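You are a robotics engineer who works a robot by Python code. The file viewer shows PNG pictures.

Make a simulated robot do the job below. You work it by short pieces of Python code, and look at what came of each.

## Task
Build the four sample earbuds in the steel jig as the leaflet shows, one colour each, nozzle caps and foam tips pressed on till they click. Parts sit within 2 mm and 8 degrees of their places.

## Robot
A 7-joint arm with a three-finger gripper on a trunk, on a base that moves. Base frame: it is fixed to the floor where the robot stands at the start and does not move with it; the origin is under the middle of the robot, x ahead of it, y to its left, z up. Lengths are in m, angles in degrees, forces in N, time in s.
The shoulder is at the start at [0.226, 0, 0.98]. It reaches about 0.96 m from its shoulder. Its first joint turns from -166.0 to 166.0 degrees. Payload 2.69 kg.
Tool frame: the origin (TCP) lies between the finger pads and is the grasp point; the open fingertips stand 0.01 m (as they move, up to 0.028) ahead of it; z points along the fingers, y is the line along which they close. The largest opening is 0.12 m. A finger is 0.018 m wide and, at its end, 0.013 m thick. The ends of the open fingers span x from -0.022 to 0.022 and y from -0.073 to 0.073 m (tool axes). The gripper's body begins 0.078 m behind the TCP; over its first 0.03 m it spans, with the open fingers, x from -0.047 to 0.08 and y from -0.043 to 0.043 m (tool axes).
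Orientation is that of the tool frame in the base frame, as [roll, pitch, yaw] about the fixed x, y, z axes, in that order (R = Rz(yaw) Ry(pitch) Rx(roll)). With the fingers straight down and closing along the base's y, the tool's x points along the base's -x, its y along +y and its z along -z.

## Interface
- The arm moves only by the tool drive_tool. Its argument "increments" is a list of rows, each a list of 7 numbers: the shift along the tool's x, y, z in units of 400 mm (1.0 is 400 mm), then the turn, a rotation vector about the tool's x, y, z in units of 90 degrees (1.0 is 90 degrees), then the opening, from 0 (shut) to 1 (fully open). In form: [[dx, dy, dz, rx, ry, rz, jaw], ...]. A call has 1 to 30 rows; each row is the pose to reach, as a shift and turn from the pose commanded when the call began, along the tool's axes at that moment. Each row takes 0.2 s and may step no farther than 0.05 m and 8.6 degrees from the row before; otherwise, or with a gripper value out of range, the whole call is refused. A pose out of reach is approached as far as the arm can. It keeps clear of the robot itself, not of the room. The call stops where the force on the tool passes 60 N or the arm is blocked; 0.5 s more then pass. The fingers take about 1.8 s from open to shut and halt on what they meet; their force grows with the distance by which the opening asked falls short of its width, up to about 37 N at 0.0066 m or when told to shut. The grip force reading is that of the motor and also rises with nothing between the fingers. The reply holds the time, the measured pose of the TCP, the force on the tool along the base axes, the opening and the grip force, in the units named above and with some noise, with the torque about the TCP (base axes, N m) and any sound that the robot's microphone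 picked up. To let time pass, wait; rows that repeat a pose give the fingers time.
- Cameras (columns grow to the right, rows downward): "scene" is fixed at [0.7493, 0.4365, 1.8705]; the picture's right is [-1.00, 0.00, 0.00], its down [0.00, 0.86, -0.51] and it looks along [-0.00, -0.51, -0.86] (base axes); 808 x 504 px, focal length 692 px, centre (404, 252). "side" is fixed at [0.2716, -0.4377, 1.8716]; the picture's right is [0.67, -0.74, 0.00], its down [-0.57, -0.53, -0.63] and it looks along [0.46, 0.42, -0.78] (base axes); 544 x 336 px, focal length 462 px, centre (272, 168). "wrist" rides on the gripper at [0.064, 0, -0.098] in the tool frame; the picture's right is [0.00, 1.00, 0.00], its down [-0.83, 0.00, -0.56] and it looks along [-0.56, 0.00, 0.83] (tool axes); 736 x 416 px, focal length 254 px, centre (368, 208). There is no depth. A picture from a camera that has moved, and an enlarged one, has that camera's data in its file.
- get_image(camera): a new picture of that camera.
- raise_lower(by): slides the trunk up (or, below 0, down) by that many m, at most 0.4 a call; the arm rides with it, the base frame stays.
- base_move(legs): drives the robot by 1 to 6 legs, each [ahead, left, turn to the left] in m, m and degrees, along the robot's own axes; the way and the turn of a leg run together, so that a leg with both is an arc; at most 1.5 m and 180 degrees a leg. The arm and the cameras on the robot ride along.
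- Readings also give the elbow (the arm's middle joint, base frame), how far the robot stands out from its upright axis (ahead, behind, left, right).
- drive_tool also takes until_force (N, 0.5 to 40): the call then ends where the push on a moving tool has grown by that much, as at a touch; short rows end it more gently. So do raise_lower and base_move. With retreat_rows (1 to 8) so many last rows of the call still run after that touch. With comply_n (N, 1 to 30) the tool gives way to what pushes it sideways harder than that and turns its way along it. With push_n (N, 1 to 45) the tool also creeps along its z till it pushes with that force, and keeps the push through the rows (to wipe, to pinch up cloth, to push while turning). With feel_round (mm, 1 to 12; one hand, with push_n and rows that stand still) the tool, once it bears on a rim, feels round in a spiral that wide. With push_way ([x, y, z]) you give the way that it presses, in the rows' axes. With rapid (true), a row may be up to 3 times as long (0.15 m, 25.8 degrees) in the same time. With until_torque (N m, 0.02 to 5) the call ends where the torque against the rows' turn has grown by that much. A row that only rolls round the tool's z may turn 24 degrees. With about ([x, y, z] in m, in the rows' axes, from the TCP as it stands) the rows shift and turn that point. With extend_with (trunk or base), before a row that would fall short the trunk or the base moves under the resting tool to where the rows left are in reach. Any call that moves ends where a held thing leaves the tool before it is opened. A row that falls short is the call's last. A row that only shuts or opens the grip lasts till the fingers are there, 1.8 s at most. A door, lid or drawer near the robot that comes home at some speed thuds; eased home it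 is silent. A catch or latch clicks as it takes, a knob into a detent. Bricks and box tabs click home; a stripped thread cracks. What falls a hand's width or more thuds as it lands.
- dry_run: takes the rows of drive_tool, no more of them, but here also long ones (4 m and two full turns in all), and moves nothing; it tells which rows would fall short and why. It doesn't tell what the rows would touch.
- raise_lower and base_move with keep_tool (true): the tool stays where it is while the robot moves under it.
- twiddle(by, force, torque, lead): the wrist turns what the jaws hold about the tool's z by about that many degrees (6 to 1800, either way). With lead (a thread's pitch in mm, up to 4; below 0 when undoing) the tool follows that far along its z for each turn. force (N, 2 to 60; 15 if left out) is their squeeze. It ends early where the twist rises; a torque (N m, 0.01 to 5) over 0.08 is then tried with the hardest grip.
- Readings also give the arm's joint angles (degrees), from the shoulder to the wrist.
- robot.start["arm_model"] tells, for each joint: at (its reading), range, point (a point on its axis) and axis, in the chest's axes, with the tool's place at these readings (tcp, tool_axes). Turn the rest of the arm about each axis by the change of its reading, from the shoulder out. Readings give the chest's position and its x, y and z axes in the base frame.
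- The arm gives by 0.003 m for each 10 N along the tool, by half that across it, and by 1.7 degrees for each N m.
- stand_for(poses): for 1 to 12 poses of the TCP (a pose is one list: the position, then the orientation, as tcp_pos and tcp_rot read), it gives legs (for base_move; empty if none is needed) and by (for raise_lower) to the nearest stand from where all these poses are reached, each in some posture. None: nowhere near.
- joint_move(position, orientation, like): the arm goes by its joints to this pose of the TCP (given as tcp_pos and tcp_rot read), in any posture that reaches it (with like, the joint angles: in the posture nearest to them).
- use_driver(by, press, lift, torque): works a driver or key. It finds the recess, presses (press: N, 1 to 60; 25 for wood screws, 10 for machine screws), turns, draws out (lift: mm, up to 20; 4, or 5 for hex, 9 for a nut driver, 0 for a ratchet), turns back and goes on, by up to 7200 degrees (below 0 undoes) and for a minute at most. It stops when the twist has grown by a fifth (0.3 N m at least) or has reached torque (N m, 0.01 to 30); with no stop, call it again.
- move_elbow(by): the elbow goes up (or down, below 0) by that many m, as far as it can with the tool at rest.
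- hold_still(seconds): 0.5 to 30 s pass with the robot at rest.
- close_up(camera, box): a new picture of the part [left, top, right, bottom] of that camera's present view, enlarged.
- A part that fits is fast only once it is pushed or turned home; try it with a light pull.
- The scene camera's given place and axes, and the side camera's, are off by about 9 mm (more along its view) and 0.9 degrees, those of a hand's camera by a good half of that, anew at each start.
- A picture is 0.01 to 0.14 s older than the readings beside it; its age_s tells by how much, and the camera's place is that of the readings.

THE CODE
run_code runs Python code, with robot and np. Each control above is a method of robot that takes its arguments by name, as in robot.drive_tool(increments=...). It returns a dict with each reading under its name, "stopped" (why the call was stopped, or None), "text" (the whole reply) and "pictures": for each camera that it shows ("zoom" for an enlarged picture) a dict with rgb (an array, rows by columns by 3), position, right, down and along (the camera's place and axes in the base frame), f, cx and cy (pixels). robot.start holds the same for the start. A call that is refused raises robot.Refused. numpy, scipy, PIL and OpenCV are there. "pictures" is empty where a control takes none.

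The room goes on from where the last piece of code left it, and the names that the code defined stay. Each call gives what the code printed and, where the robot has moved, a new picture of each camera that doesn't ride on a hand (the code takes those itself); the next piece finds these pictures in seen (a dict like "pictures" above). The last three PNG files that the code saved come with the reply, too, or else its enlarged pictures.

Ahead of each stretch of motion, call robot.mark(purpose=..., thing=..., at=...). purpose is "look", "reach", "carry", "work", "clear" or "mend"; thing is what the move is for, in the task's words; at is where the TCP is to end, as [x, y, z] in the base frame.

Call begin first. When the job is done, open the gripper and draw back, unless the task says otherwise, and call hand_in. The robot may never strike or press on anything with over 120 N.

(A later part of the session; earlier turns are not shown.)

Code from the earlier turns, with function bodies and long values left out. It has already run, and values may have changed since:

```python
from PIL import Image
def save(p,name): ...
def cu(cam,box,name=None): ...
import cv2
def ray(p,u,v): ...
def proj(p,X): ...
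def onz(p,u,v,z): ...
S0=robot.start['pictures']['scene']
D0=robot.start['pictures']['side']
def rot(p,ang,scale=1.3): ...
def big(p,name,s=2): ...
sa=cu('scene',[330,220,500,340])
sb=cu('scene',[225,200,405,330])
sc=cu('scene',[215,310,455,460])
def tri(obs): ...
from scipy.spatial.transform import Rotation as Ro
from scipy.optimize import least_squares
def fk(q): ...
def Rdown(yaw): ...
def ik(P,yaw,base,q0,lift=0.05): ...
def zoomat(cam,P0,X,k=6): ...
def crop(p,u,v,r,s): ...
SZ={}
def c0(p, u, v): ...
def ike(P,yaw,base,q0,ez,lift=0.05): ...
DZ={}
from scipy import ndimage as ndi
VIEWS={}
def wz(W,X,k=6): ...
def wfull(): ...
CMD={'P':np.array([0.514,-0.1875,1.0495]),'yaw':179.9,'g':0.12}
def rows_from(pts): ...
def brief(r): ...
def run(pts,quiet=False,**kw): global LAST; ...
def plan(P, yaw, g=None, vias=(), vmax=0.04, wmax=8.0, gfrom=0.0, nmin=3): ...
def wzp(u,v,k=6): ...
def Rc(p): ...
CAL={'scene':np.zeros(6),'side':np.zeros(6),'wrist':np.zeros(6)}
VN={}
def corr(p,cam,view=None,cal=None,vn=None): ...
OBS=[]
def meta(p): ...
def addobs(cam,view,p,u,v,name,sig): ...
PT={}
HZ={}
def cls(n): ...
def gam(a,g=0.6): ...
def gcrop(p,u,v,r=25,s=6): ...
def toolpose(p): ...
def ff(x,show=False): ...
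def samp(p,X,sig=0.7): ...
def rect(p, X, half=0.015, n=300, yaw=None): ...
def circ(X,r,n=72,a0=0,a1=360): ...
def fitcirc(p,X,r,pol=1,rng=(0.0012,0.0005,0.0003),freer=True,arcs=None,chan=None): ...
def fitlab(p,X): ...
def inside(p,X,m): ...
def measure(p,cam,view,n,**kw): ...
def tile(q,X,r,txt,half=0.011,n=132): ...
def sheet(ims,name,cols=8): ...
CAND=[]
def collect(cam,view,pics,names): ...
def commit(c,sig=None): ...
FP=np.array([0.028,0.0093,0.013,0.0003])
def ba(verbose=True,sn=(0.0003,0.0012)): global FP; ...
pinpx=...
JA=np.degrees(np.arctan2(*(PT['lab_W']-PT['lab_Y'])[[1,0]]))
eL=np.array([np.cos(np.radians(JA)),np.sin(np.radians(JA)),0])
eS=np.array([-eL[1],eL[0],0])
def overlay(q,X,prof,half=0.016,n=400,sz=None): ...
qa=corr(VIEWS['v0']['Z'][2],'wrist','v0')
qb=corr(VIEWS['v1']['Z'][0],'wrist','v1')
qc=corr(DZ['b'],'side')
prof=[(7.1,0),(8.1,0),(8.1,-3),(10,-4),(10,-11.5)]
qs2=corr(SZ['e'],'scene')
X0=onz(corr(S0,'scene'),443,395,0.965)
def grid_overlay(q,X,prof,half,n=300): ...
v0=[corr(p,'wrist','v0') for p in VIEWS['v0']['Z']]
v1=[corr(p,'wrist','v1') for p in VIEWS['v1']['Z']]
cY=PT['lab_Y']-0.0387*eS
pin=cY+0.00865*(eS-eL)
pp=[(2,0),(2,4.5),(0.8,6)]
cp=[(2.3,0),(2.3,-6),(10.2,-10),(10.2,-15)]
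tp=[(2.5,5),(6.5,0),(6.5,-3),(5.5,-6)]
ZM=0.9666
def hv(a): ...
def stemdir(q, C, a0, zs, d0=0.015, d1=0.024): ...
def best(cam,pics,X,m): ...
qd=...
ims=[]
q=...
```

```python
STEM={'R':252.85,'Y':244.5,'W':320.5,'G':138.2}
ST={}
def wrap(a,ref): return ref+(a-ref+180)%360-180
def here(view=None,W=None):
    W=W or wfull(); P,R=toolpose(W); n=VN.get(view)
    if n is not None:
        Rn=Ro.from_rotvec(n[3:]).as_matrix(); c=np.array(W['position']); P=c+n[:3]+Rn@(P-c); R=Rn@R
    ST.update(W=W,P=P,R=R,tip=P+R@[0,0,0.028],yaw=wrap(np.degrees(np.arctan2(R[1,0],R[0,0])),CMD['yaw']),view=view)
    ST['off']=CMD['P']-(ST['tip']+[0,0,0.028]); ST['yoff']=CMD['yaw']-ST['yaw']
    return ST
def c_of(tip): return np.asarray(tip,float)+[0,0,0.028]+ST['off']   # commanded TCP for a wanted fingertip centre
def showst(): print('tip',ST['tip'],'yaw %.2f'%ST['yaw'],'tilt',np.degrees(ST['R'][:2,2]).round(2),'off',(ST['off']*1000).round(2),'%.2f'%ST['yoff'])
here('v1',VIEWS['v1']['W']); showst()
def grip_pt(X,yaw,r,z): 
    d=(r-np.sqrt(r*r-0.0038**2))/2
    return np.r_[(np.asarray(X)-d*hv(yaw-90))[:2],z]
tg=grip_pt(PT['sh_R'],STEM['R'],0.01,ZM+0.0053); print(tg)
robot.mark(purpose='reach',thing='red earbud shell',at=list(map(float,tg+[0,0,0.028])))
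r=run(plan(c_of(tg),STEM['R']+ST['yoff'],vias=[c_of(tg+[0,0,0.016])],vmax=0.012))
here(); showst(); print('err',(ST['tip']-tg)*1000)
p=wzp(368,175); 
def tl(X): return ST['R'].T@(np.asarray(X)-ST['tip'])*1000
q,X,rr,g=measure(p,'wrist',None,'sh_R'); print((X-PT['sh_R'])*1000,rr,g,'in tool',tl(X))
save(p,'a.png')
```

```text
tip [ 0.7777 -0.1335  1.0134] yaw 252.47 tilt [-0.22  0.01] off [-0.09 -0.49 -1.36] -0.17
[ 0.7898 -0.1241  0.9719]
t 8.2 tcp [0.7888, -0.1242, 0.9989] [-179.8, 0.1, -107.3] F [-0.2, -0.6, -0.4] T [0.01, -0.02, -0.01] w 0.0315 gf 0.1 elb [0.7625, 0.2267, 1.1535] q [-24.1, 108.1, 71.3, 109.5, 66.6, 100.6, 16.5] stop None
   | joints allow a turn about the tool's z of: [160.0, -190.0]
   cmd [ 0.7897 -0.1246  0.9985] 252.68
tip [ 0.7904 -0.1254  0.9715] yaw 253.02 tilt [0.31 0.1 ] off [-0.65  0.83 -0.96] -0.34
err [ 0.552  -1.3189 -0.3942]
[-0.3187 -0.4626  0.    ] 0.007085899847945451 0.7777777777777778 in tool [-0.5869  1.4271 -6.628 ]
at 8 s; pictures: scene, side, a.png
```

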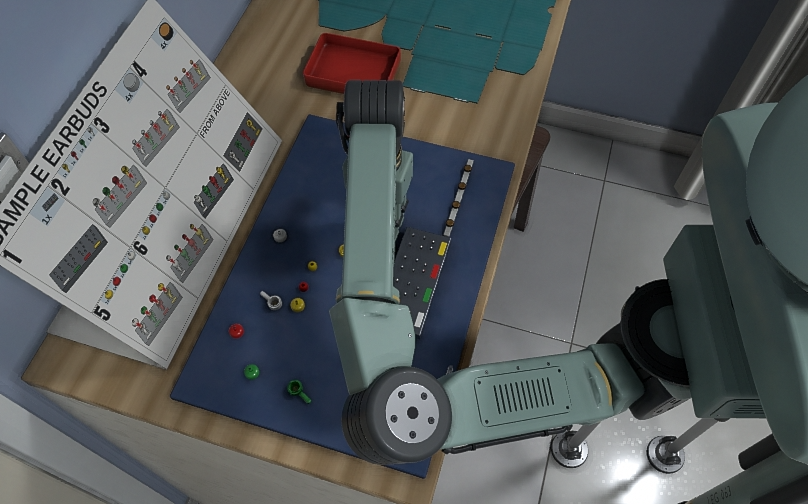

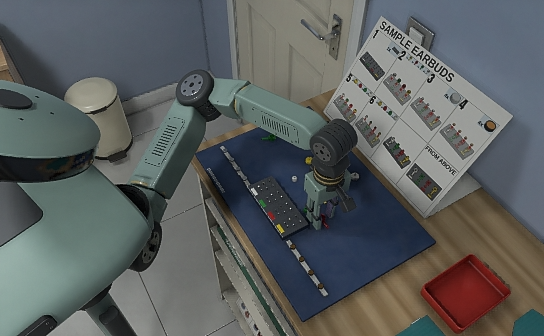

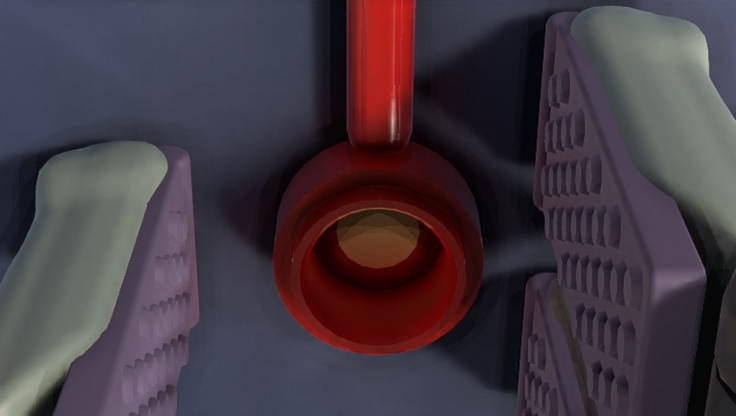

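```python
RAD={'sh':0.00708,'tip':0.00252,'cap':0.0015,'drv':0.0053}
GONE=set(); NV=[2]
def zoomset(W,pts):
    # few 6x enlargements that cover the given (X,margin) items
    q=corr(W,'wrist'); out=[]; pics=[]
    for X,m in pts:
        if (np.asarray(X)-q['position'])@q['along']<0.05 or not inside(q,X,m) or proj(q,X)[1]>350: out.append(None); continue
        for p in pics:
            if inside(corr(p,'wrist'),X,m+0.001): out.append(p); break
        else:
            p=wzp(*proj(q,X)); pics.append(p); out.append(p)
    return out
def locate(names=None,full=False,name='c.png',sn=(0.0004,0.002),quiet=False):
    view='v%d'%NV[0]; NV[0]+=1
    W=wfull(); names=[n for n in (names or sorted(PT)) if n not in GONE and cls(n) in ('sh','tip','cap','drv','lab','pin')]
    names=[n for n in names if np.linalg.norm(PT[n]-W['position'])<0.33]
    pics=zoomset(W,[(PT[n],{'lab':0.012,'sh':0.008,'drv':0.006}.get(cls(n),0.0035)) for n in names])
    got=[]; tiles=[]
    for n,p in zip(names,pics):
        if p is None: continue
        try:
            kw={} if cls(n)=='lab' else {'rng':(0.0013,0.0006,0.0003)} if cls(n)!='cap' else {'rng':(0.001,0.0005,0.0003),'freer':False}
            q,X,r,g=measure(p,'wrist',None,n,**kw)
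        except Exception as e: continue
        d=np.linalg.norm(X-PT[n])
        ok=(170<r<192 and d<0.002) if cls(n)=='lab' else (g>0.72 and abs(r-RAD[cls(n)])<0.00013 and d<0.002)
        tiles.append(tile(q,X,r if cls(n)!='lab' else 0.001,f'{n} {"ok" if ok else "NO"} {g:.1f}',n=100))
        if ok: got.append(('wrist',view,p,n,q,X,r,g))
    if name and tiles: sheet(tiles,name,10)
    VIEWS[view]={'W':meta(W)}
    n0=len(OBS)
    for c in got: commit(c)
    if got:
        if full: ba(verbose=not quiet,sn=sn)
        else: pnp(view,OBS[n0:],sn)
    if not quiet: print(view,'used',[c[3] for c in got])
    here(view,W)
    if not quiet: showst()
    return view
def pnp(view,obs,sn):
    def f(x):
        e=[]
        for cam,v,p,u,w,n,s in obs:
            q=corr(p,'wrist',view,vn={view:x}); d=(PT[n]-q['position'])@q['along']
            e+=list((proj(q,PT[n])-[u,w])*d/q['f']/s)
        e=np.array(e); e=np.sign(e)*np.sqrt(8*(np.sqrt(1+e*e/4)-1))
        return np.r_[e,x[:3]/sn[0],x[3:]/sn[1]]
    s=least_squares(f,np.zeros(6),x_scale=0.001); VN[view]=s.x
    print('  pnp',(s.x[:3]*1000).round(2),np.degrees(s.x[3:]).round(3),'res',np.abs(s.fun[:-6]).max().round(1))
z0=HZ['sh']
locate(full=True,name='a.png'); print('shell in tool',tl(PT['sh_R']),'dz',HZ['sh']-z0)
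```

```text
scene [5.75 3.13 2.33] [-0.458 -0.733 -0.182] sd [1.55 1.91 1.99] [0.106 0.084 0.081] rms 0.029
side [ 1.38 -1.64  0.65] [ 0.657  0.088 -0.326] sd [1.53 1.36 1.77] [0.066 0.085 0.076] rms 0.071
wrist [-0.17 -1.34 -3.7 ] [-0.104  0.313 -0.331] sd [0.25 0.2  0.3 ] [0.081 0.092 0.057] rms 0.029
  v0 [0.01 0.07 0.09] [-0.065 -0.066  0.051]
  v1 [-0.14 -0.38 -0.03] [-0.025  0.02   0.041]
  v2 [ 0.14  0.3  -0.05] [ 0.     0.052 -0.1  ]
{'cap': 0.98219, 'cell': 0.97753, 'drv': 0.9773, 'lab': 0.98319, 'sh': 0.97824, 'tip': 0.97689} sd [0.49 0.53 0.44 0.44 0.48 0.47] FP [28.1621  9.3244 12.9533  0.2457]
v2 used ['cap_W', 'drv_1', 'drv_2', 'lab_R', 'lab_Y', 'sh_R', 'tip_G', 'tip_W']
tip [ 0.7905 -0.1251  0.9714] yaw 252.92 tilt [0.26 0.1 ] off [-0.77  0.55 -0.89] -0.24
shell in tool [-0.4932  1.4363 -6.8043] dz 0.00010674273012822866
at 8 s; pictures: a.png
```

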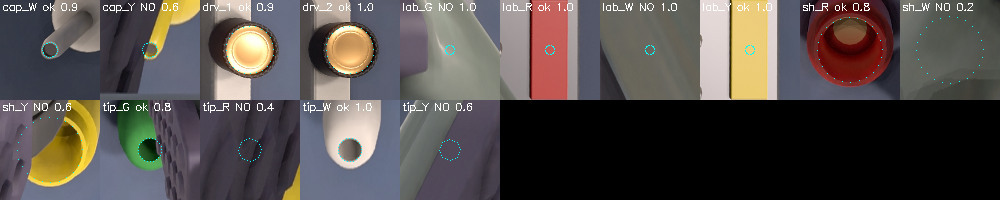

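```python
def zm(): return HZ['sh']-0.0115
tg=grip_pt(PT['sh_R'],STEM['R'],0.01,zm()+0.005)
Pc=c_of(tg); y=CMD['yaw']
r=run([(Pc,y,0.027),(Pc,y,0.022),(Pc,y,0.016),(Pc,y,0.016)])
def held(z,r=0.00708,pol=1,xy=(0,0),**kw):
    # circle of a held part, z above the fingertips; returns its place in tool axes from the fingertip centre
    X0=ST['tip']+ST['R']@[xy[0],xy[1],-z]; p=wzp(368,175); q=corr(p,'wrist',ST['view'])
    X,rr,g=fitcirc(q,X0,r,pol,**kw); return q,X,rr,g
GONE.add('sh_R')
locate(name=None)
h=HZ['sh']-ST['tip'][2]
q,X,rr,g=held(h,xy=(0,0.0004)); print('h',h,'r',rr,g,'in tool',tl(X),'moved',(X-PT['sh_R'])*1000,'stem',stemdir(corr(wzp(368,150),'wrist',ST['view']),X,STEM['R'],zm()+0.003))
save(q,'a.png')
```

```text
t 9.4 tcp [0.789, -0.123, 0.9998] [179.9, 0.0, -107.4] F [0.1, 0.1, -0.3] T [0.02, -0.02, 0.02] w 0.0189 gf 10.4 elb [0.7598, 0.2259, 1.1535] q [-24.2, 108.0, 71.1, 109.5, 66.2, 100.8, 16.6] stop None
   | mean force: [-0.03, -0.11, 0.19]
   | joints allow a turn about the tool's z of: [160.0, -190.0]
   cmd [ 0.7888 -0.1238  0.9988] 252.68
  pnp [ 0.02 -0.49 -0.24] [-0.035 -0.143 -0.055] res 8.8
v3 used ['cap_W', 'drv_1', 'drv_2', 'lab_G', 'lab_R', 'lab_Y', 'tip_W']
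tip [ 0.7893 -0.1239  0.973 ] yaw 252.91 tilt [-0.06  0.03] off [-0.48  0.16 -2.13] -0.22
h 0.005259105579912382 r 0.0070755770760160585 0.8111111111111111 in tool [ 0.1766  0.4908 -5.259 ] moved [-0.4556  0.2522  0.0005] stem (np.float64(253.02629470619334), np.float64(5.90999999999993))
at 9 s; pictures: scene, side, a.png
```

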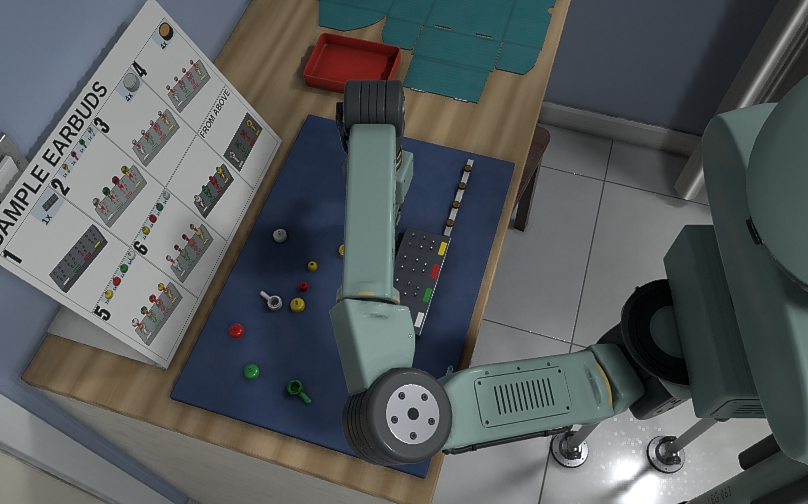

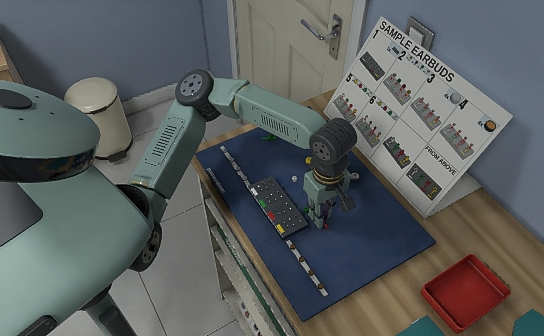

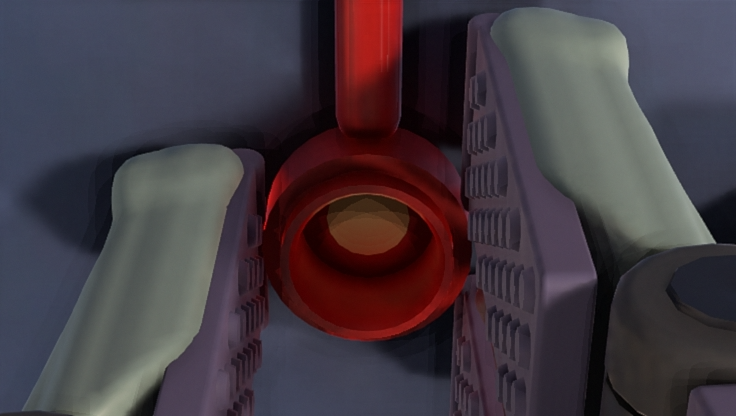

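```python
def jig():
    global JA,eL,eS,NEST
    L=np.array([PT['lab_'+k] for k in 'YRGW']); c=L.mean(0); d=(L-c).T@np.array([-1.5,-.5,.5,1.5])
    JA=np.degrees(np.arctan2(d[1],d[0])); eL=hv(JA); eS=hv(JA+90)
    NEST={k:c+(i-1.5)*0.04*eL-0.03855*eS for i,k in enumerate('YRGW')}
jig(); print(JA,NEST)
del OBS[[i for i,o in enumerate(OBS) if o[1]=='v3' and o[5]=='lab_G'][0]]
HELD={'xy':tl(X)[:2]/1000,'h':h,'dyaw':253.03-ST['yaw']}
def tip_for(X,yaw,z):  # fingertip centre that puts the held part's axis over X
    return np.r_[(np.asarray(X)-HELD['xy'][0]*hv(yaw)-HELD['xy'][1]*hv(yaw-90))[:2],z]
def carry(tg,yaw,zclear,ztop,g=None,**kw):
    a=ST['tip']; d=np.r_[(tg-a)[:2],0]; L=np.linalg.norm(d); u=d/L
    vias=[np.r_[(a+u*min(0.003,L*0.05))[:2],zclear],np.r_[(a+d*0.5)[:2],ztop]]
    if zclear>tg[2]+0.008: vias.append(np.r_[(tg-u*min(0.003,L*0.05))[:2],zclear])
    return run(plan(c_of(tg),yaw+ST['yoff'],g,vias=[c_of(v) for v in vias],**kw))
yaw=JA+90-HELD['dyaw']
tg=tip_for(NEST['R'],yaw,HZ['lab']+0.0063+0.004+(0.0115-h))
robot.mark(purpose='carry',thing='red earbud shell',at=list(map(float,tg+[0,0,0.018])))
r=carry(tg,yaw,1.0,1.012,vmax=0.015)
locate(name='b.png'); print('err',(ST['tip']-tg)*1000)
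q,X,rr,g=held(h,xy=HELD['xy']); print('r',rr,g,'in tool',tl(X))
p=wzp(368,175,4); save(p,'a.png')
```

```text
73.23908325889622 {'Y': array([ 0.7361, -0.0886,  0.9832]), 'R': array([ 0.7476, -0.0503,  0.9832]), 'G': array([ 0.7591, -0.012 ,  0.9832]), 'W': array([0.7707, 0.0263, 0.9832])}
t 12.7 tcp [0.747, -0.0503, 1.0263] [-179.8, 0.0, 162.9] F [-0.2, -0.3, 0.5] T [0.0, 0.01, 0.0] w 0.0189 gf 10.7 elb [0.7259, 0.2976, 1.1603] q [-37.0, 108.3, 61.6, 120.0, 59.2, 103.4, 105.5] stop None
   | joints allow a turn about the tool's z of: [70.0, -280.0]
   cmd [ 0.7471 -0.0506  1.0256] 162.89
  pnp [-0.32 -1.27 -0.48] [-0.168 -0.082 -0.039] res 0.9
v4 used ['drv_1', 'drv_2', 'drv_3', 'lab_G', 'lab_R', 'lab_Y', 'sh_Y']
tip [ 0.7471 -0.0508  0.9997] yaw 163.13 tilt [ 0.06 -0.18] off [-0.01  0.19 -2.14] -0.24
err [-0.4702 -0.0252  0.0078]
r 0.007128625760697634 0.8444444444444444 in tool [ 0.1757  0.45   -5.259 ]
at 13 s; pictures: scene, side, b.png, a.png
```

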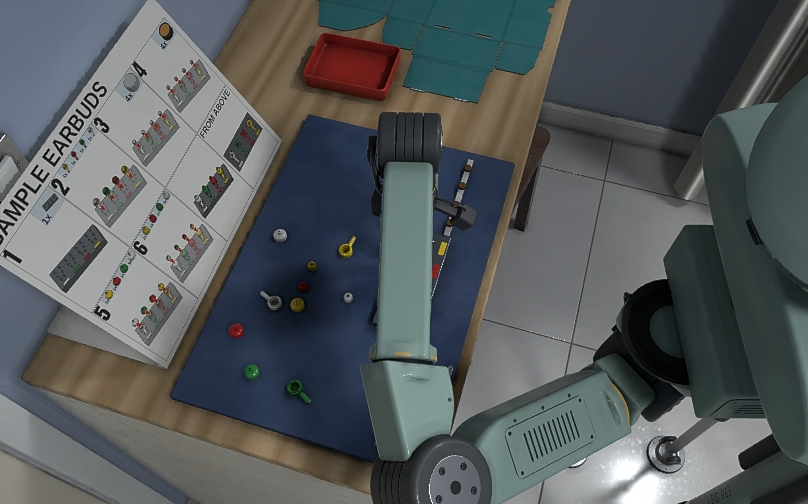

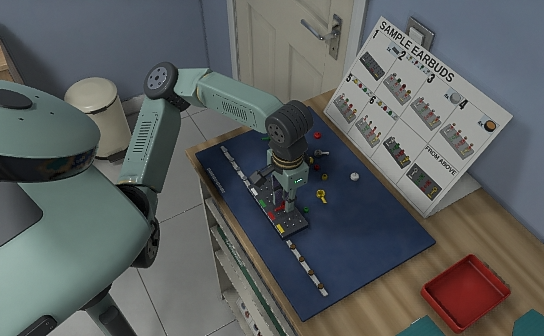

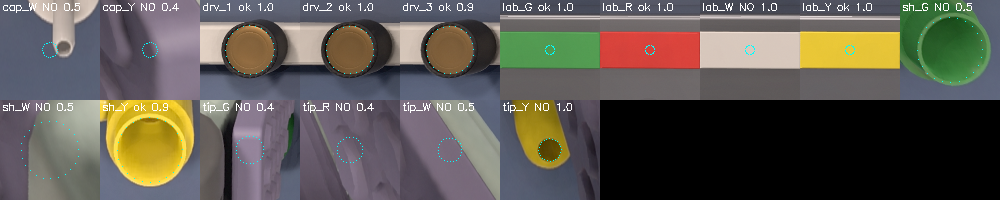

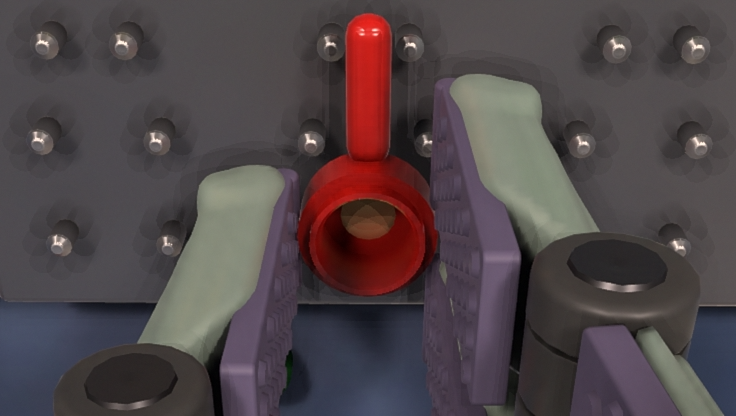

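```python
ba(sn=(0.0006,0.002)); jig(); here('v4',ST['W']); showst()
PINS=[(-8.65,-8.65),(-8.65,8.65),(8.65,-8.65),(8.65,8.65),(23,-5.6),(23,5.6)]
def pinpos(k,i): a,b=PINS[i]; return NEST[k]+(a*eS+b*eL)/1000+[0,0,0.0063]
items=[(k,i) for k in 'YRGW' for i in range(6)]
pics=zoomset(ST['W'],[(pinpos(k,i),0.003) for k,i in items]); tiles=[]
for (k,i),p in zip(items,pics):
    if p is None: continue
    q=corr(p,'wrist','v4'); X,rr,g=fitcirc(q,pinpos(k,i),0.0008,0,rng=(0.0004,0.00025,0.0002),freer=False)
    d=X-pinpos(k,i); print(k,i,'%.2f %.2f g %.1f'%(d@eS*1000,d@eL*1000,g),end=' | ')
    tiles.append(tile(q,pinpos(k,i),0.0008,f'{k}{i}',half=0.003,n=110))
sheet(tiles,'a.png',12)
```

```text
scene [5.15 3.68 0.49] [-0.461 -0.704 -0.202] sd [1.4  1.69 2.08] [0.092 0.076 0.077] rms 0.033
side [ 1.37 -1.94 -0.55] [ 0.663  0.064 -0.321] sd [1.51 1.28 1.97] [0.062 0.082 0.073] rms 0.072
wrist [-0.16 -1.38 -3.63] [-0.124  0.309 -0.338] sd [0.21 0.17 0.3 ] [0.069 0.078 0.056] rms 0.027
  v0 [-0.24  0.31  0.26] [-0.036 -0.032  0.072]
  v1 [-0.02 -0.09  0.06] [-0.005  0.04   0.045]
  v2 [0.3  0.69 0.02] [-0.003  0.079 -0.092]
  v3 [ 0.28 -0.14 -0.16] [-0.024 -0.094 -0.048]
  v4 [-0.31 -0.79 -0.19] [-0.092 -0.034 -0.023]
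{'cap': 0.98197, 'cell': 0.97737, 'drv': 0.97714, 'lab': 0.98305, 'sh': 0.97803, 'tip': 0.97671} sd [0.49 0.55 0.46 0.46 0.48 0.48] FP [28.1168  9.3192 12.9461  0.1921]
tip [ 0.7471 -0.0502  1.    ] yaw 163.14 tilt [ 0.01 -0.1 ] off [ 0.08 -0.47 -2.35] -0.25
Y 0 -0.39 0.03 g 0.9 | Y 1 -0.39 -0.07 g 0.9 | Y 2 -0.03 0.29 g 0.8 | Y 3 0.01 0.18 g 0.8 | Y 4 -0.07 0.36 g 0.8 | Y 5 -0.07 0.08 g 0.8 | R 0 0.09 -0.01 g 0.6 | R 1 0.03 -0.13 g 0.6 | R 2 -0.01 0.08 g 0.8 | R 3 -0.06 -0.15 g 0.7 | R 4 -0.09 0.09 g 0.8 | R 5 -0.11 -0.04 g 0.8 | G 0 0.29 -0.34 g 0.6 | G 1 0.06 -0.19 g 0.7 | G 2 -0.06 -0.09 g 0.8 | G 3 -0.05 -0.27 g 0.8 | G 4 -0.06 -0.11 g 0.8 | G 5 -0.07 -0.34 g 0.8 | W 0 -0.45 -0.01 g 0.9 | W 1 -0.35 -0.07 g 0.9 | W 2 -0.08 -0.28 g 0.8 | W 3 -0.44 -0.05 g 0.9 | W 4 -0.13 -0.23 g 0.7 | W 5 -0.44 -0.12 g 0.9 |
at 13 s; pictures: a.png
```

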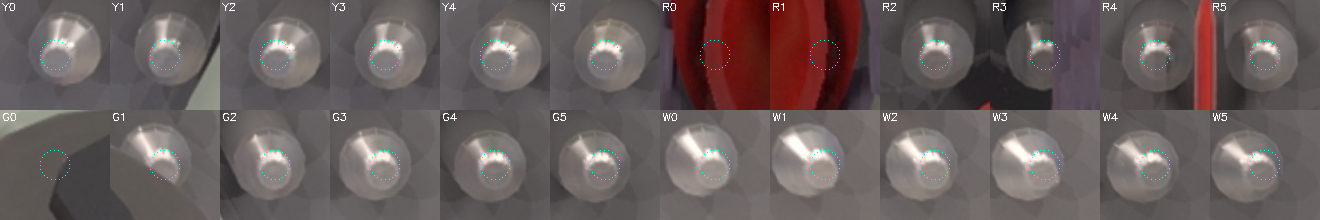

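```python
def jig():
    global JA,eL,eS,NEST
    L=np.array([PT['lab_'+k] for k in 'YRGW']); c=L.mean(0); d=(L-c).T@np.array([-1.5,-.5,.5,1.5])
    JA=np.degrees(np.arctan2(d[1],d[0])); eL=hv(JA); eS=hv(JA+90)
    NEST={k:c+(i-1.5)*0.04*eL-0.0387*eS for i,k in enumerate('YRGW')}
jig()
def reheld(**kw):
    q,X,rr,g=held(HELD['h'],xy=HELD['xy'],**kw); print('held r %.2f g %.2f'%(rr*1000,g),tl(X)); HELD['xy']=tl(X)[:2]/1000; return q,X
q,X=reheld()
sd_=stemdir(corr(wzp(368,150),'wrist',ST['view']),X,JA+90,X[2]-0.0085); print(sd_,JA+90)
yaw=ST['yaw']+(JA+90-sd_[0])
tg=tip_for(NEST['R'],yaw,HZ['lab']+0.0068); print('corr',(tg-ST['tip'])*1000)
robot.mark(purpose='carry',thing='red earbud shell',at=list(map(float,tg+[0,0,0.028])))
z1=ST['tip'][2]
pts=[(c_of(np.r_[tg[:2],z]),yaw+ST['yoff'],CMD['g']) for z in np.linspace(z1,tg[2],6)[1:]]
r=run(pts,until_force=3)
locate(name=None,sn=(0.0006,0.002)); print('err',(ST['tip']-tg)*1000)
q,X=reheld(); print('shell vs nest',(X-NEST['R'])*1000)
p=wzp(368,170,5); save(p,'a.png')
```

```text
held r 7.12 g 0.81 [ 0.1588  0.4442 -5.259 ]
(np.float64(163.2362216397971), np.float64(5.90999999999993)) 163.23622163979786
corr [  0.7376   0.0586 -10.1064]
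t 14.1 tcp [0.7474, -0.0501, 1.0179] [-179.8, 0.0, 163.1] F [-0.1, -0.7, 1.6] T [-0.04, 0.02, 0.04] w 0.0189 gf 10.5 elb [0.7278, 0.2989, 1.1523] q [-37.2, 107.4, 62.6, 120.9, 60.3, 102.7, 105.3] stop None
   | joints allow a turn about the tool's z of: [70.0, -280.0]
   cmd [ 0.7479 -0.0506  1.0155] 162.89
  pnp [ 0.85  1.26 -0.31] [-0.004 -0.114 -0.084] res 0.5
v5 used ['drv_1', 'drv_2', 'drv_3', 'lab_G', 'lab_R', 'lab_W', 'lab_Y', 'sh_G', 'sh_Y', 'tip_Y']
tip [ 0.7482 -0.0497  0.9897] yaw 163.28 tilt [-0.01 -0.18] off [-0.34 -0.85 -2.24] -0.39
err [ 0.4117  0.3749 -0.1108]
held r 7.12 g 0.87 [ 0.1594  0.4362 -5.2591]
shell vs nest [ 0.4089  0.3838 11.9468]
at 14 s; pictures: scene, side, a.png
```

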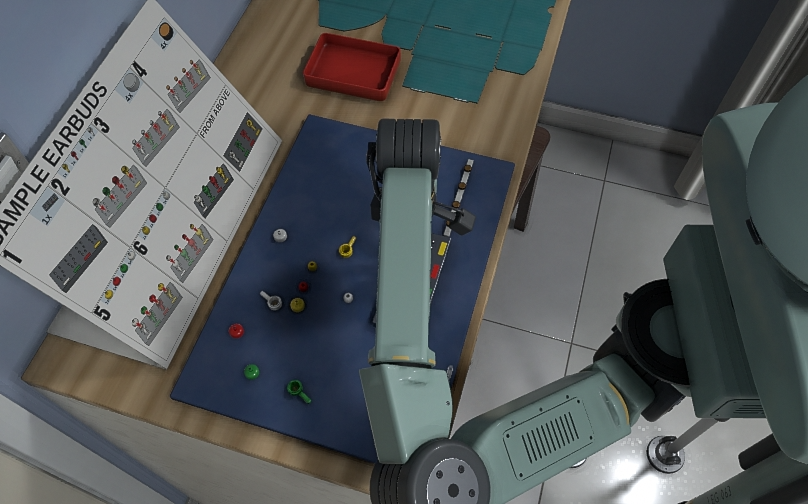

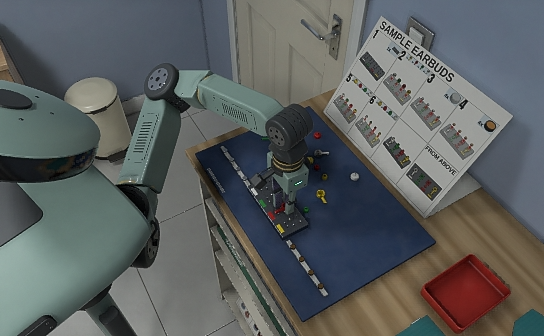

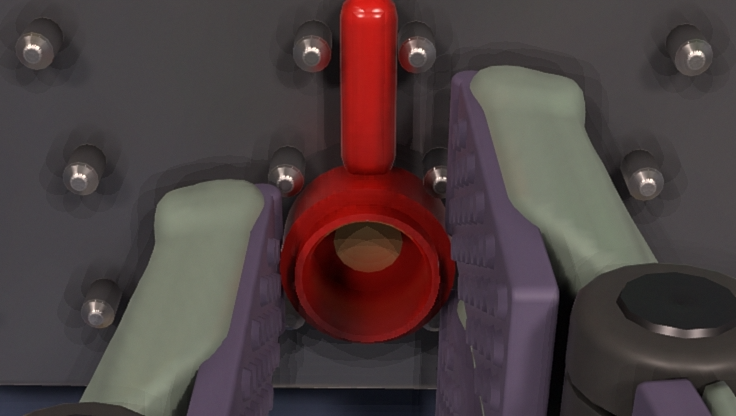

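```python
OFF=np.array([-0.0003,-0.0003,-0.0021]); YOFF=-0.28
def release(thing,g,rise,wait=1):
    P=CMD['P'].copy(); y=CMD['yaw']
    robot.mark(purpose='clear',thing=thing,at=list(map(float,P+[0,0,rise]-OFF)))
    pts=[(P,y,g)]*wait+[(P+[0,0,rise*f],y,g) for f in (0.15,0.55,1.0)]
    return run(pts,quiet=True)
def c_nom(tip): return np.asarray(tip,float)+[0,0,0.028]+OFF
def reach(tg,yaw,g,thing,ztop=1.012,zin=0.02,vmax=0.03,purpose='reach'):
    a=CMD['P']-OFF-[0,0,0.028]; d=np.r_[(tg-a)[:2],0]; L=np.linalg.norm(d); u=d/L
    vias=[np.r_[(a+d*0.45)[:2],ztop],np.r_[(tg-u*0.001)[:2],tg[2]+zin],tg+[0,0,0.004]]
    robot.mark(purpose=purpose,thing=thing,at=list(map(float,tg+[0,0,0.028])))
    pts=plan(c_nom(tg),yaw+YOFF,g,vias=[c_nom(v) for v in vias],vmax=vmax)
    # the last part goes in gently
    k=len(pts)-1
    if np.linalg.norm(pts[k][0]-pts[k-1][0])>0.004: pts.insert(k,(c_nom(tg+[0,0,0.002]),yaw+YOFF,g))
    return run(pts)
r=release('red earbud shell',0.027,0.016)
tg=grip_pt(PT['sh_Y'],STEM['Y'],0.01,zm()+0.0056)
r=reach(tg,STEM['Y'],0.032,'yellow earbud shell',ztop=1.01)
SN=(0.0007,0.002)
locate(name=None,sn=SN); print('err',(ST['tip']-tg)*1000,'shell in tool',tl(PT['sh_Y']))
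save(wzp(368,170,5),'a.png')
```

```text
t 19.0 tcp [0.8433, -0.0794, 0.9989] [179.8, 0.1, -115.9] F [-0.6, 1.6, 0.1] T [0.06, 0.01, -0.04] w 0.0321 gf 0.1 elb [0.7341, 0.26, 1.1837] q [-31.5, 113.8, 77.2, 104.6, 63.6, 95.7, 38.8] stop None
   | joints allow a turn about the tool's z of: [140.0, -210.0]
   cmd [ 0.8435 -0.0792  0.998 ] 244.22
  pnp [1.17 0.36 0.07] [ 0.074 -0.011 -0.102] res 0.9
v6 used ['cap_W', 'lab_G', 'lab_W', 'sh_W', 'tip_G', 'tip_R']
tip [ 0.8448 -0.0792  0.9716] yaw 244.26 tilt [-0.09  0.37] off [-1.27  0.01 -1.58] -0.04
err [ 0.9714 -0.3101 -0.5226] shell in tool [ 0.1107  1.4124 -6.4172]
at 19 s; pictures: scene, side, a.png
```

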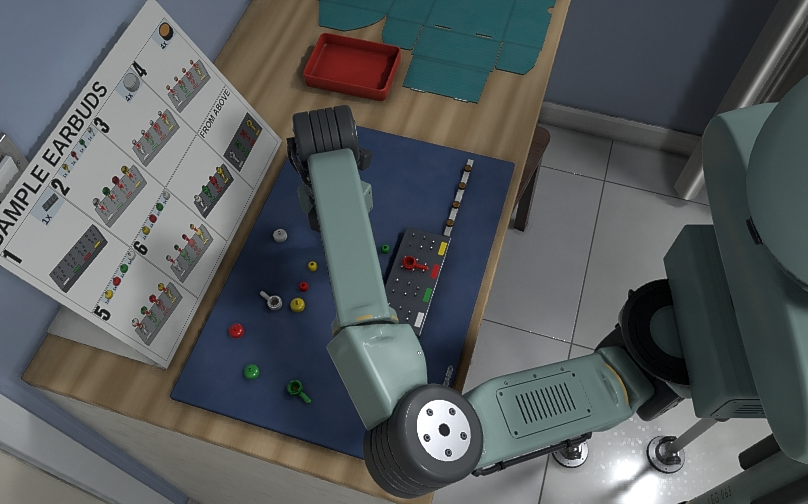

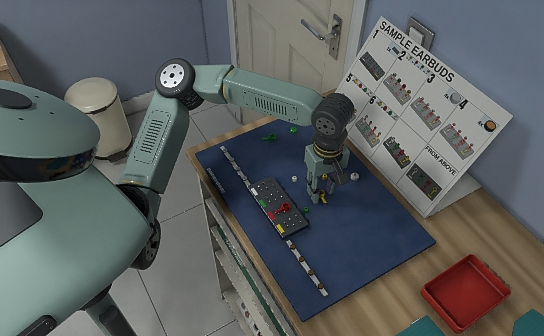

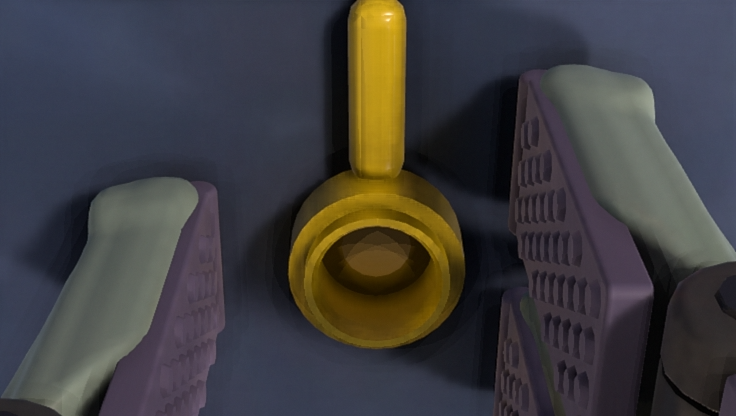

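```python
for v in ['v2','v3','v4','v5','v6']:
    print(v,VIEWS[v]['W']['position'],[tuple(np.round((o[2]['position']-VIEWS[v]['W']['position'])*1000,1).tolist()) for o in OBS if o[1]==v][:4])
W=wfull(); print(W['position'])
qq=corr(zoomat('scene',corr(S0,'scene'),NEST['R']),'scene')
X,rr,g=fitcirc(qq,NEST['R']+[0,0,0.0112],0.00708,1); print((X-NEST['R'])*1000,rr,g)
qd=corr(zoomat('side',corr(D0,'side'),NEST['R']),'side')
X2,rr,g=fitcirc(qd,NEST['R']+[0,0,0.0112],0.00708,1); print((X2-NEST['R'])*1000,rr,g)
Xt,_=tri([(qq,*proj(qq,X)),(qd,*proj(qd,X2))]); print('rim',(Xt-NEST['R'])*1000,_,stemdir(qq,Xt,JA+90,Xt[2]-0.0085))
sheet([overlay(qq,Xt+0.008*eS,[],0.03,400),overlay(qd,Xt+0.008*eS,[],0.03,400)],'a.png',2)
```

```text
v2 [ 0.771  -0.1868  1.0973] [(0.0, 0.0, 0.0), (0.0, 0.0, 0.0), (0.0, 0.0, 0.0), (0.0, 0.0, 0.0)]
v3 [ 0.7706 -0.1847  1.0992] [(0.0, 0.0, 0.0), (0.0, 0.0, 0.0), (0.0, 0.0, 0.0), (0.0, 0.0, 0.0)]
v4 [ 0.6861 -0.0306  1.1261] [(0.0, 0.0, 0.0), (0.0, 0.0, 0.0), (0.0, 0.0, 0.0), (0.0, 0.0, 0.0)]
v5 [ 0.6861 -0.0322  1.116 ] [(0.0, 0.0, 0.0), (0.0, 0.0, 0.0), (0.0, 0.0, 0.0), (0.0, 0.0, 0.0)]
v6 [ 0.816  -0.138   1.0972] [(0.0, 0.0, 0.0), (0.0, 0.0, 0.0), (0.0, 0.0, 0.0), (0.0, 0.0, 0.0)]
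[ 0.816  -0.138   1.0972]
[ 0.6242  0.5222 11.2   ] 0.0070671885210824665 0.8555555555555555
[ 0.6491  0.356  11.2   ] 0.007097982199527374 0.9111111111111111
rim [ 0.6662  0.4258 11.0796] [np.float64(4.845951511763889e-05), np.float64(4.84595151178172e-05)] (np.float64(164.99916870173809), np.float64(5.969999999999929))
at 19 s; pictures: a.png
```

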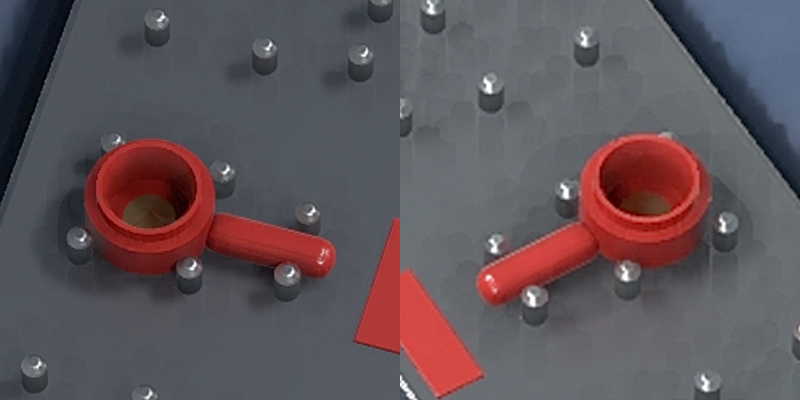

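```python
def shut(gs,dP=(0,0,0),quiet=False):
    P=CMD['P']+np.asarray(dP); y=CMD['yaw']
    return run([(P,y,g) for g in gs],quiet=quiet)
def grab_shell(k):
    r=shut([0.027,0.022,0.016,0.016],dP=(tg-ST['tip'])*[0.4,0.4,0])
    GONE.add('sh_'+k); locate(name=None,sn=SN)
    HELD.update(h=HZ['sh']-ST['tip'][2],xy=np.array([0,0.0004]))
    q,X=reheld(); s=stemdir(corr(wzp(368,150),'wrist',ST['view']),X,STEM[k],zm()+0.003); HELD['dyaw']=s[0]-ST['yaw']
    print('h',HELD['h'],'moved',(X-PT['sh_'+k])*1000,'stem',s); return r,q
def carry_shell(k,name,ztop=1.014,vmax=0.025):
    global tg,yaw
    yaw=wrap(JA+90-HELD['dyaw'],170)
    tg=tip_for(NEST[k],yaw,HZ['lab']+0.0063+0.004+(0.0115-HELD['h']))
    robot.mark(purpose='carry',thing=name+' earbud shell',at=list(map(float,tg+[0,0,0.018])))
    ST['off']=OFF.copy(); ST['yoff']=YOFF
    r=carry(tg,yaw,1.003,ztop,vmax=vmax)
    locate(name=None,sn=SN); print('err',(ST['tip']-tg)*1000)
    q,X=reheld(); s=stemdir(corr(wzp(368,150),'wrist',ST['view']),X,JA+90,X[2]-0.0085); HELD['dyaw']=s[0]-ST['yaw']; print('stem',s[0]-JA-90,'vs nest',(X-NEST[k])*1000)
r,q=grab_shell('Y')
assert 0.018<r['grip_width']<0.0205 and HELD['h']>0.0047
carry_shell('Y','yellow')
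save(wzp(368,170,5),'a.png')
```

```text
t 20.6 tcp [0.8435, -0.0801, 0.9981] [179.8, 0.1, -115.9] F [0.1, -0.4, 0.5] T [-0.01, -0.02, 0.02] w 0.0189 gf 11.0 elb [0.7341, 0.26, 1.1837] q [-31.6, 113.8, 77.1, 104.8, 63.6, 95.7, 38.6] stop None
   | mean force: [-0.09, -0.08, 0.15]
   | joints allow a turn about the tool's z of: [140.0, -210.0]
   cmd [ 0.8431 -0.079   0.998 ] 244.22
  pnp [ 0.7   0.28 -0.49] [ 0.048  0.019 -0.068] res 4.3
v7 used ['cap_W', 'cap_Y', 'lab_G', 'lab_W', 'lab_Y', 'tip_G', 'tip_R']
tip [ 0.8437 -0.0792  0.9717] yaw 244.24 tilt [-0.03  0.28] off [-0.64  0.14 -1.65] -0.02
held r 7.13 g 0.67 [-0.1798  0.4995 -6.3494]
h 0.006350415664825193 moved [-0.0756 -0.1311  0.001 ] stem (np.float64(245.91035764955203), np.float64(5.969999999999929))
t 23.7 tcp [0.7345, -0.0875, 1.0255] [-180.0, 0.1, 161.3] F [-0.6, 0.5, 0.3] T [0.0, 0.04, 0.01] w 0.0189 gf 10.9 elb [0.7511, 0.2585, 1.1515] q [-29.3, 107.2, 62.1, 118.6, 60.8, 104.4, 101.2] stop None
   | joints allow a turn about the tool's z of: [70.0, -280.0]
   cmd [ 0.7356 -0.0887  1.0244] 161.29
  pnp [ 0.12  0.08 -0.58] [ 0.022 -0.033  0.003] res 0.6
v8 used ['drv_1', 'drv_2', 'drv_3', 'drv_4', 'lab_G', 'lab_R', 'lab_W', 'lab_Y', 'tip_W']
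tip [ 0.7356 -0.0879  0.998 ] yaw 161.47 tilt [ 0.11 -0.01] off [ 0.06 -0.77 -1.65] -0.19
err [-0.3581  0.4722 -0.4518]
held r 7.14 g 0.82 [-0.1306  0.4457 -6.3505]
stem -0.22036838274335935 vs nest [-0.4337  0.4378 21.3487]
at 24 s; pictures: scene, side, a.png
```

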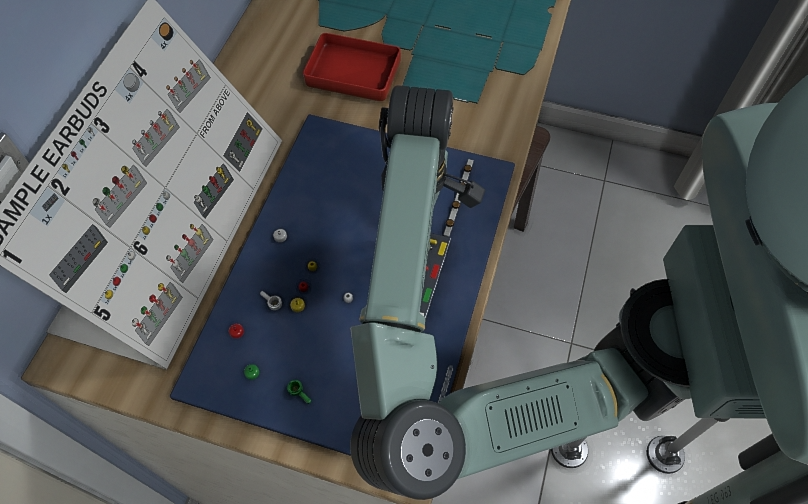

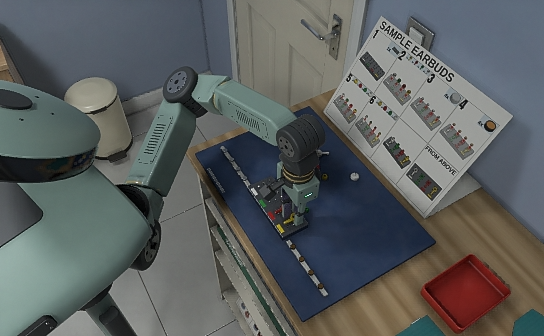

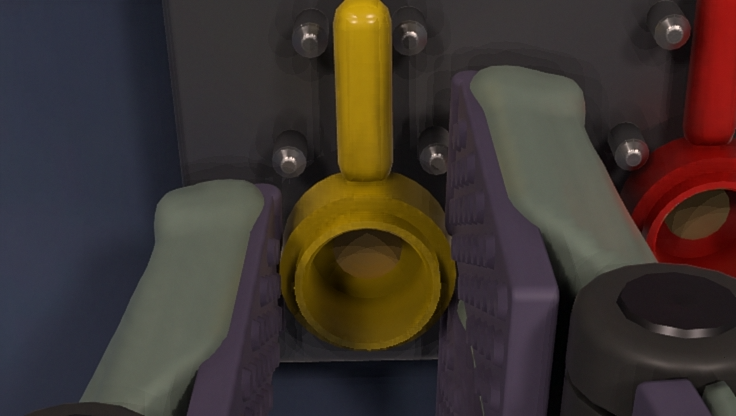

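```python
def lower_shell(k,name,gain=0.6):
    yaw=CMD['yaw']+wrap(JA+90-HELD['dyaw']-ST['yaw'],0)*gain
    zt=max(HZ['lab']+0.0068,HZ['lab']+0.0115-HELD['h']+0.0002)
    tg=tip_for(NEST[k],ST['yaw'],zt); d=tg-ST['tip']; d[:2]*=gain
    robot.mark(purpose='carry',thing=name+' earbud shell',at=list(map(float,tg+[0,0,0.028])))
    P=CMD['P'].copy()
    r=run([(P+[d[0],d[1],d[2]*f],yaw,CMD['g']) for f in (0.25,0.5,0.75,1.0)],until_force=3)
    locate(name=None,sn=SN,quiet=True); q,X=reheld(); print('vs nest',(X-NEST[k])*1000,'err',(ST['tip']-tg)*1000)
    return r,(X-NEST[k])
r,d=lower_shell('Y','yellow')
assert not r['stopped'] and np.linalg.norm(d[:2])<0.001
r=release('yellow earbud shell',0.026,0.018)
tg=grip_pt(PT['sh_W'],140.5,0.01,zm()+0.0058)
pts=plan(c_nom(tg),140.5+YOFF,0.032,vias=[c_nom(tg+[0,0,0.03])]); print(robot.dry_run(increments=rows_from(pts))['text'])
Image.new('RGB',(8,8)).save('a.png')
```

```text
t 24.9 tcp [0.7356, -0.0892, 1.0178] [-179.9, 0.1, 161.5] F [-0.4, -0.3, -0.3] T [0.0, -0.02, 0.03] w 0.0189 gf 10.7 elb [0.7529, 0.2572, 1.1487] q [-29.2, 106.7, 62.9, 119.1, 61.5, 103.9, 100.9] stop None
   | joints allow a turn about the tool's z of: [70.0, -280.0]
   cmd [ 0.7359 -0.0889  1.0162] 161.42
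  pnp [-0.02  0.34 -0.29] [ 0.092 -0.053 -0.06 ] res 0.6
held r 7.16 g 0.82 [-0.1238  0.4744 -6.3504]
vs nest [ 0.0193 -0.3611 14.05  ] err [ 0.0314 -0.3944  0.8992]
every row is in reach
at 26 s; pictures: scene, side, a.png
```

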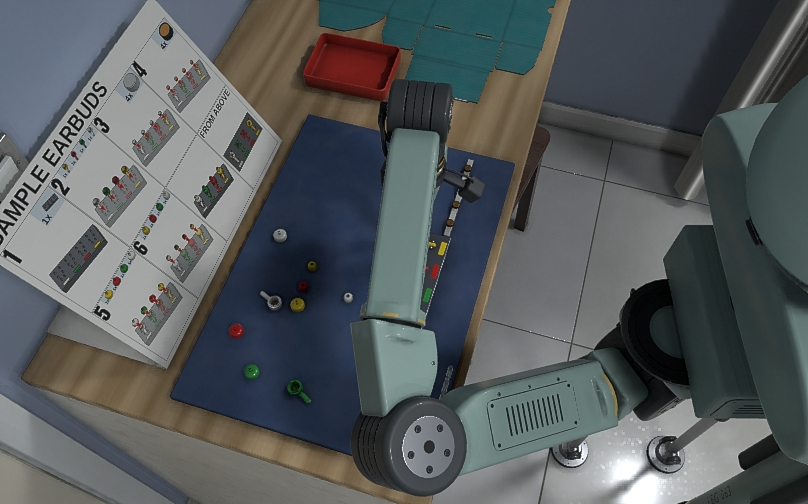

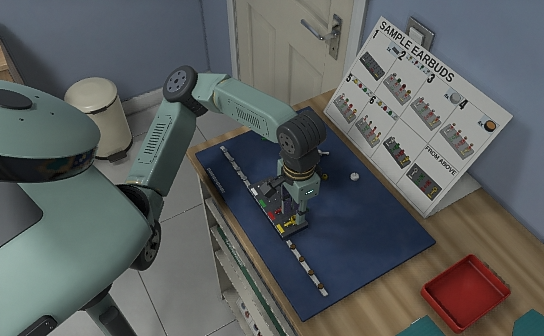

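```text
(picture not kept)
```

```python
def check_rim(k,z=0.0111,r=0.00708,pol=1,cams=('scene','side'),half=0.028,n=300,**kw):
    obs=[]; ims=[]
    for cam,P0 in (('scene',S0),('side',D0)):
        if cam not in cams: continue
        q=corr(zoomat(cam,corr(P0,cam),NEST[k]),cam); X,rr,g=fitcirc(q,NEST[k]+[0,0,z],r,pol,**kw)
        print('  ',k,cam,((X-NEST[k])*1000).round(2),'r %.2f g %.2f'%(rr*1000,g)); obs.append((q,*proj(q,X))); ims.append(overlay(q,X+0.006*eS,[],half,n))
    if len(obs)==2: Xt,e=tri(obs); print('   both',((Xt-NEST[k])*1000).round(2),'miss %.2f'%(e[0]*1000))
    return ims
r=reach(tg,140.5,0.032,'white earbud shell',ztop=1.014)
locate(name=None,sn=SN); print('err',(ST['tip']-tg)*1000,'shell in tool',tl(PT['sh_W']))
sheet(check_rim('Y'),'b.png',2)
save(wzp(368,180,4),'a.png')
```

```text
t 29.4 tcp [0.9399, 0.0078, 0.9988] [-180.0, 0.1, 140.2] F [-0.3, 0.1, 0.4] T [0.01, -0.03, 0.02] w 0.031 gf 0.1 elb [0.739, 0.2936, 1.1412] q [-35.8, 106.0, 75.3, 91.6, 73.2, 103.5, 159.8] stop None
   | joints allow a turn about the tool's z of: [10.0, -340.0]
   cmd [0.9405 0.0072 0.9982] 140.22
  pnp [-0.23  1.25 -0.35] [0.092 0.005 0.005] res 0.2
v10 used ['cap_R', 'tip_R', 'tip_Y']
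tip [0.9407 0.0085 0.9725] yaw 140.38 tilt [ 0.12 -0.01] off [-0.27 -1.28 -2.24] -0.16
err [-0.0344  0.9783  0.1376] shell in tool [-0.6597 -0.35   -5.5616]
   Y scene [ 0.75 -0.31 11.1 ] r 7.12 g 0.90
   Y side [ 0.69 -0.38 11.1 ] r 7.11 g 0.90
   both [ 0.74 -0.35 11.02] miss 0.01
at 29 s; pictures: scene, side, b.png, a.png
```

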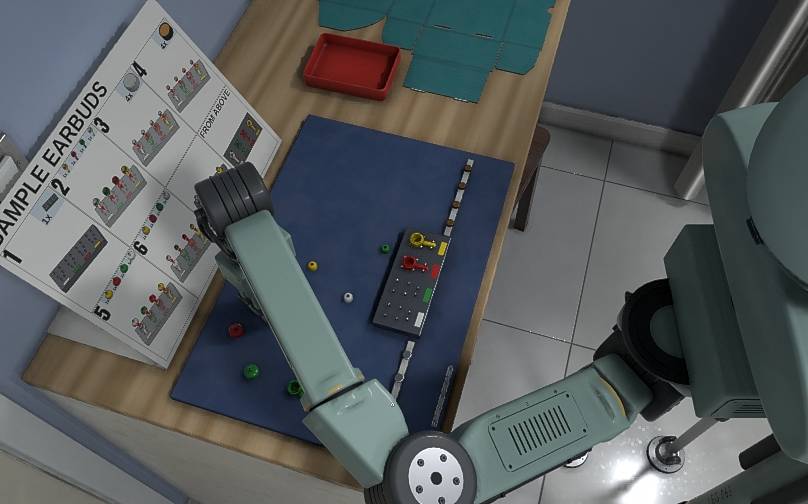

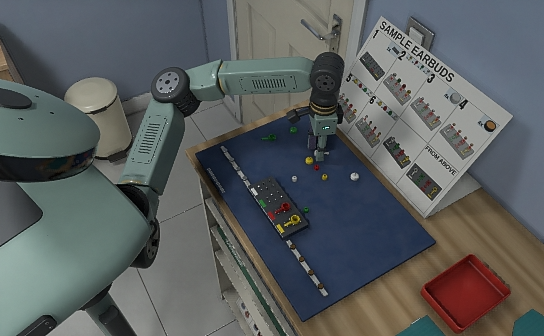

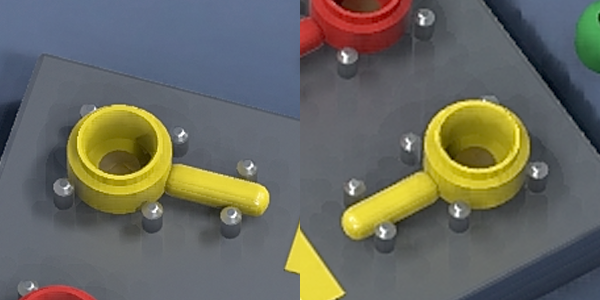

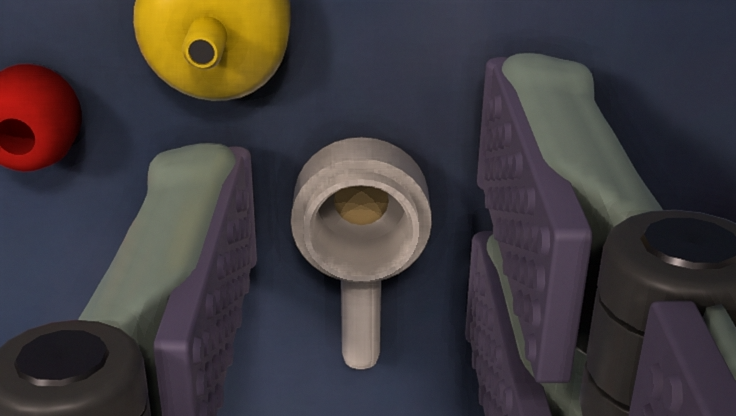

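```python
def stem_held(X,a0,zs):
    fwd=abs(wrap(a0-ST['yaw'],0))<90
    p=wzp(368,150 if fwd else 200)
    return stemdir(corr(p,'wrist',ST['view']),X,a0,zs,*((0.015,0.024) if fwd else (0.0215,0.0265)))
def grab_shell(k):
    r=shut([0.027,0.022,0.016,0.016],dP=(tg-ST['tip'])*[0.6,0.6,0])
    GONE.add('sh_'+k); locate(name=None,sn=SN)
    HELD.update(h=HZ['sh']-ST['tip'][2],xy=np.array([0,0.0004]))
    q,X=reheld(); s=stem_held(X,STEM[k],zm()+0.003); HELD['dyaw']=s[0]-ST['yaw']
    print('h',HELD['h'],'moved',(X-PT['sh_'+k])*1000,'stem',s); return r,q,X
def carry_shell(k,name,ref,ztop=1.016,vmax=0.025):
    global tg,yaw
    yaw=wrap(JA+90-HELD['dyaw'],ref)
    tg=tip_for(NEST[k],yaw,HZ['lab']+0.0063+0.004+(0.0115-HELD['h']))
    robot.mark(purpose='carry',thing=name+' earbud shell',at=list(map(float,tg+[0,0,0.018])))
    ST['off']=OFF.copy(); ST['yoff']=YOFF
    r=carry(tg,yaw,1.003,ztop,vmax=vmax,wmax=8.5)
    locate(name=None,sn=SN); print('err',(ST['tip']-tg)*1000)
    q,X=reheld(); s=stem_held(X,JA+90,X[2]-0.0085); HELD['dyaw']=s[0]-ST['yaw']; print('stem',s[0]-JA-90,s[1],'vs nest',(X-NEST[k])*1000)
    return q,X
r,q,X=grab_shell('W')
sheet([overlay(q,X,[(7.08,0),(10,-4)],0.016,400)],'a.png',1)
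```

```text
t 31.4 tcp [0.941, 0.0057, 0.9998] [-180.0, 0.1, 140.2] F [0.5, -0.4, 0.3] T [0.0, 0.0, -0.05] w 0.0187 gf 10.0 elb [0.7358, 0.2932, 1.1411] q [-35.6, 106.0, 75.4, 91.5, 73.2, 103.5, 159.7] stop None
   | mean force: [0.06, -0.11, 0.07]
   | joints allow a turn about the tool's z of: [10.0, -340.0]
   cmd [0.9405 0.0066 0.9982] 140.22
  pnp [ 0.44 -0.7   0.08] [ 0.008 -0.028 -0.083] res 0.9
v11 used ['cap_G', 'cap_R', 'cap_Y', 'tip_R', 'tip_W', 'tip_Y']
tip [0.9408 0.0075 0.9725] yaw 140.39 tilt [ 0.17 -0.04] off [-0.32 -0.86 -2.23] -0.17
held r 7.13 g 0.61 [-0.2851  0.4405 -5.5731]
h 0.005573912825080685 moved [ 0.29   -0.1535  0.0005] stem (np.float64(321.68172545245676), np.float64(6.029999999999928))
at 31 s; pictures: scene, side, a.png
```

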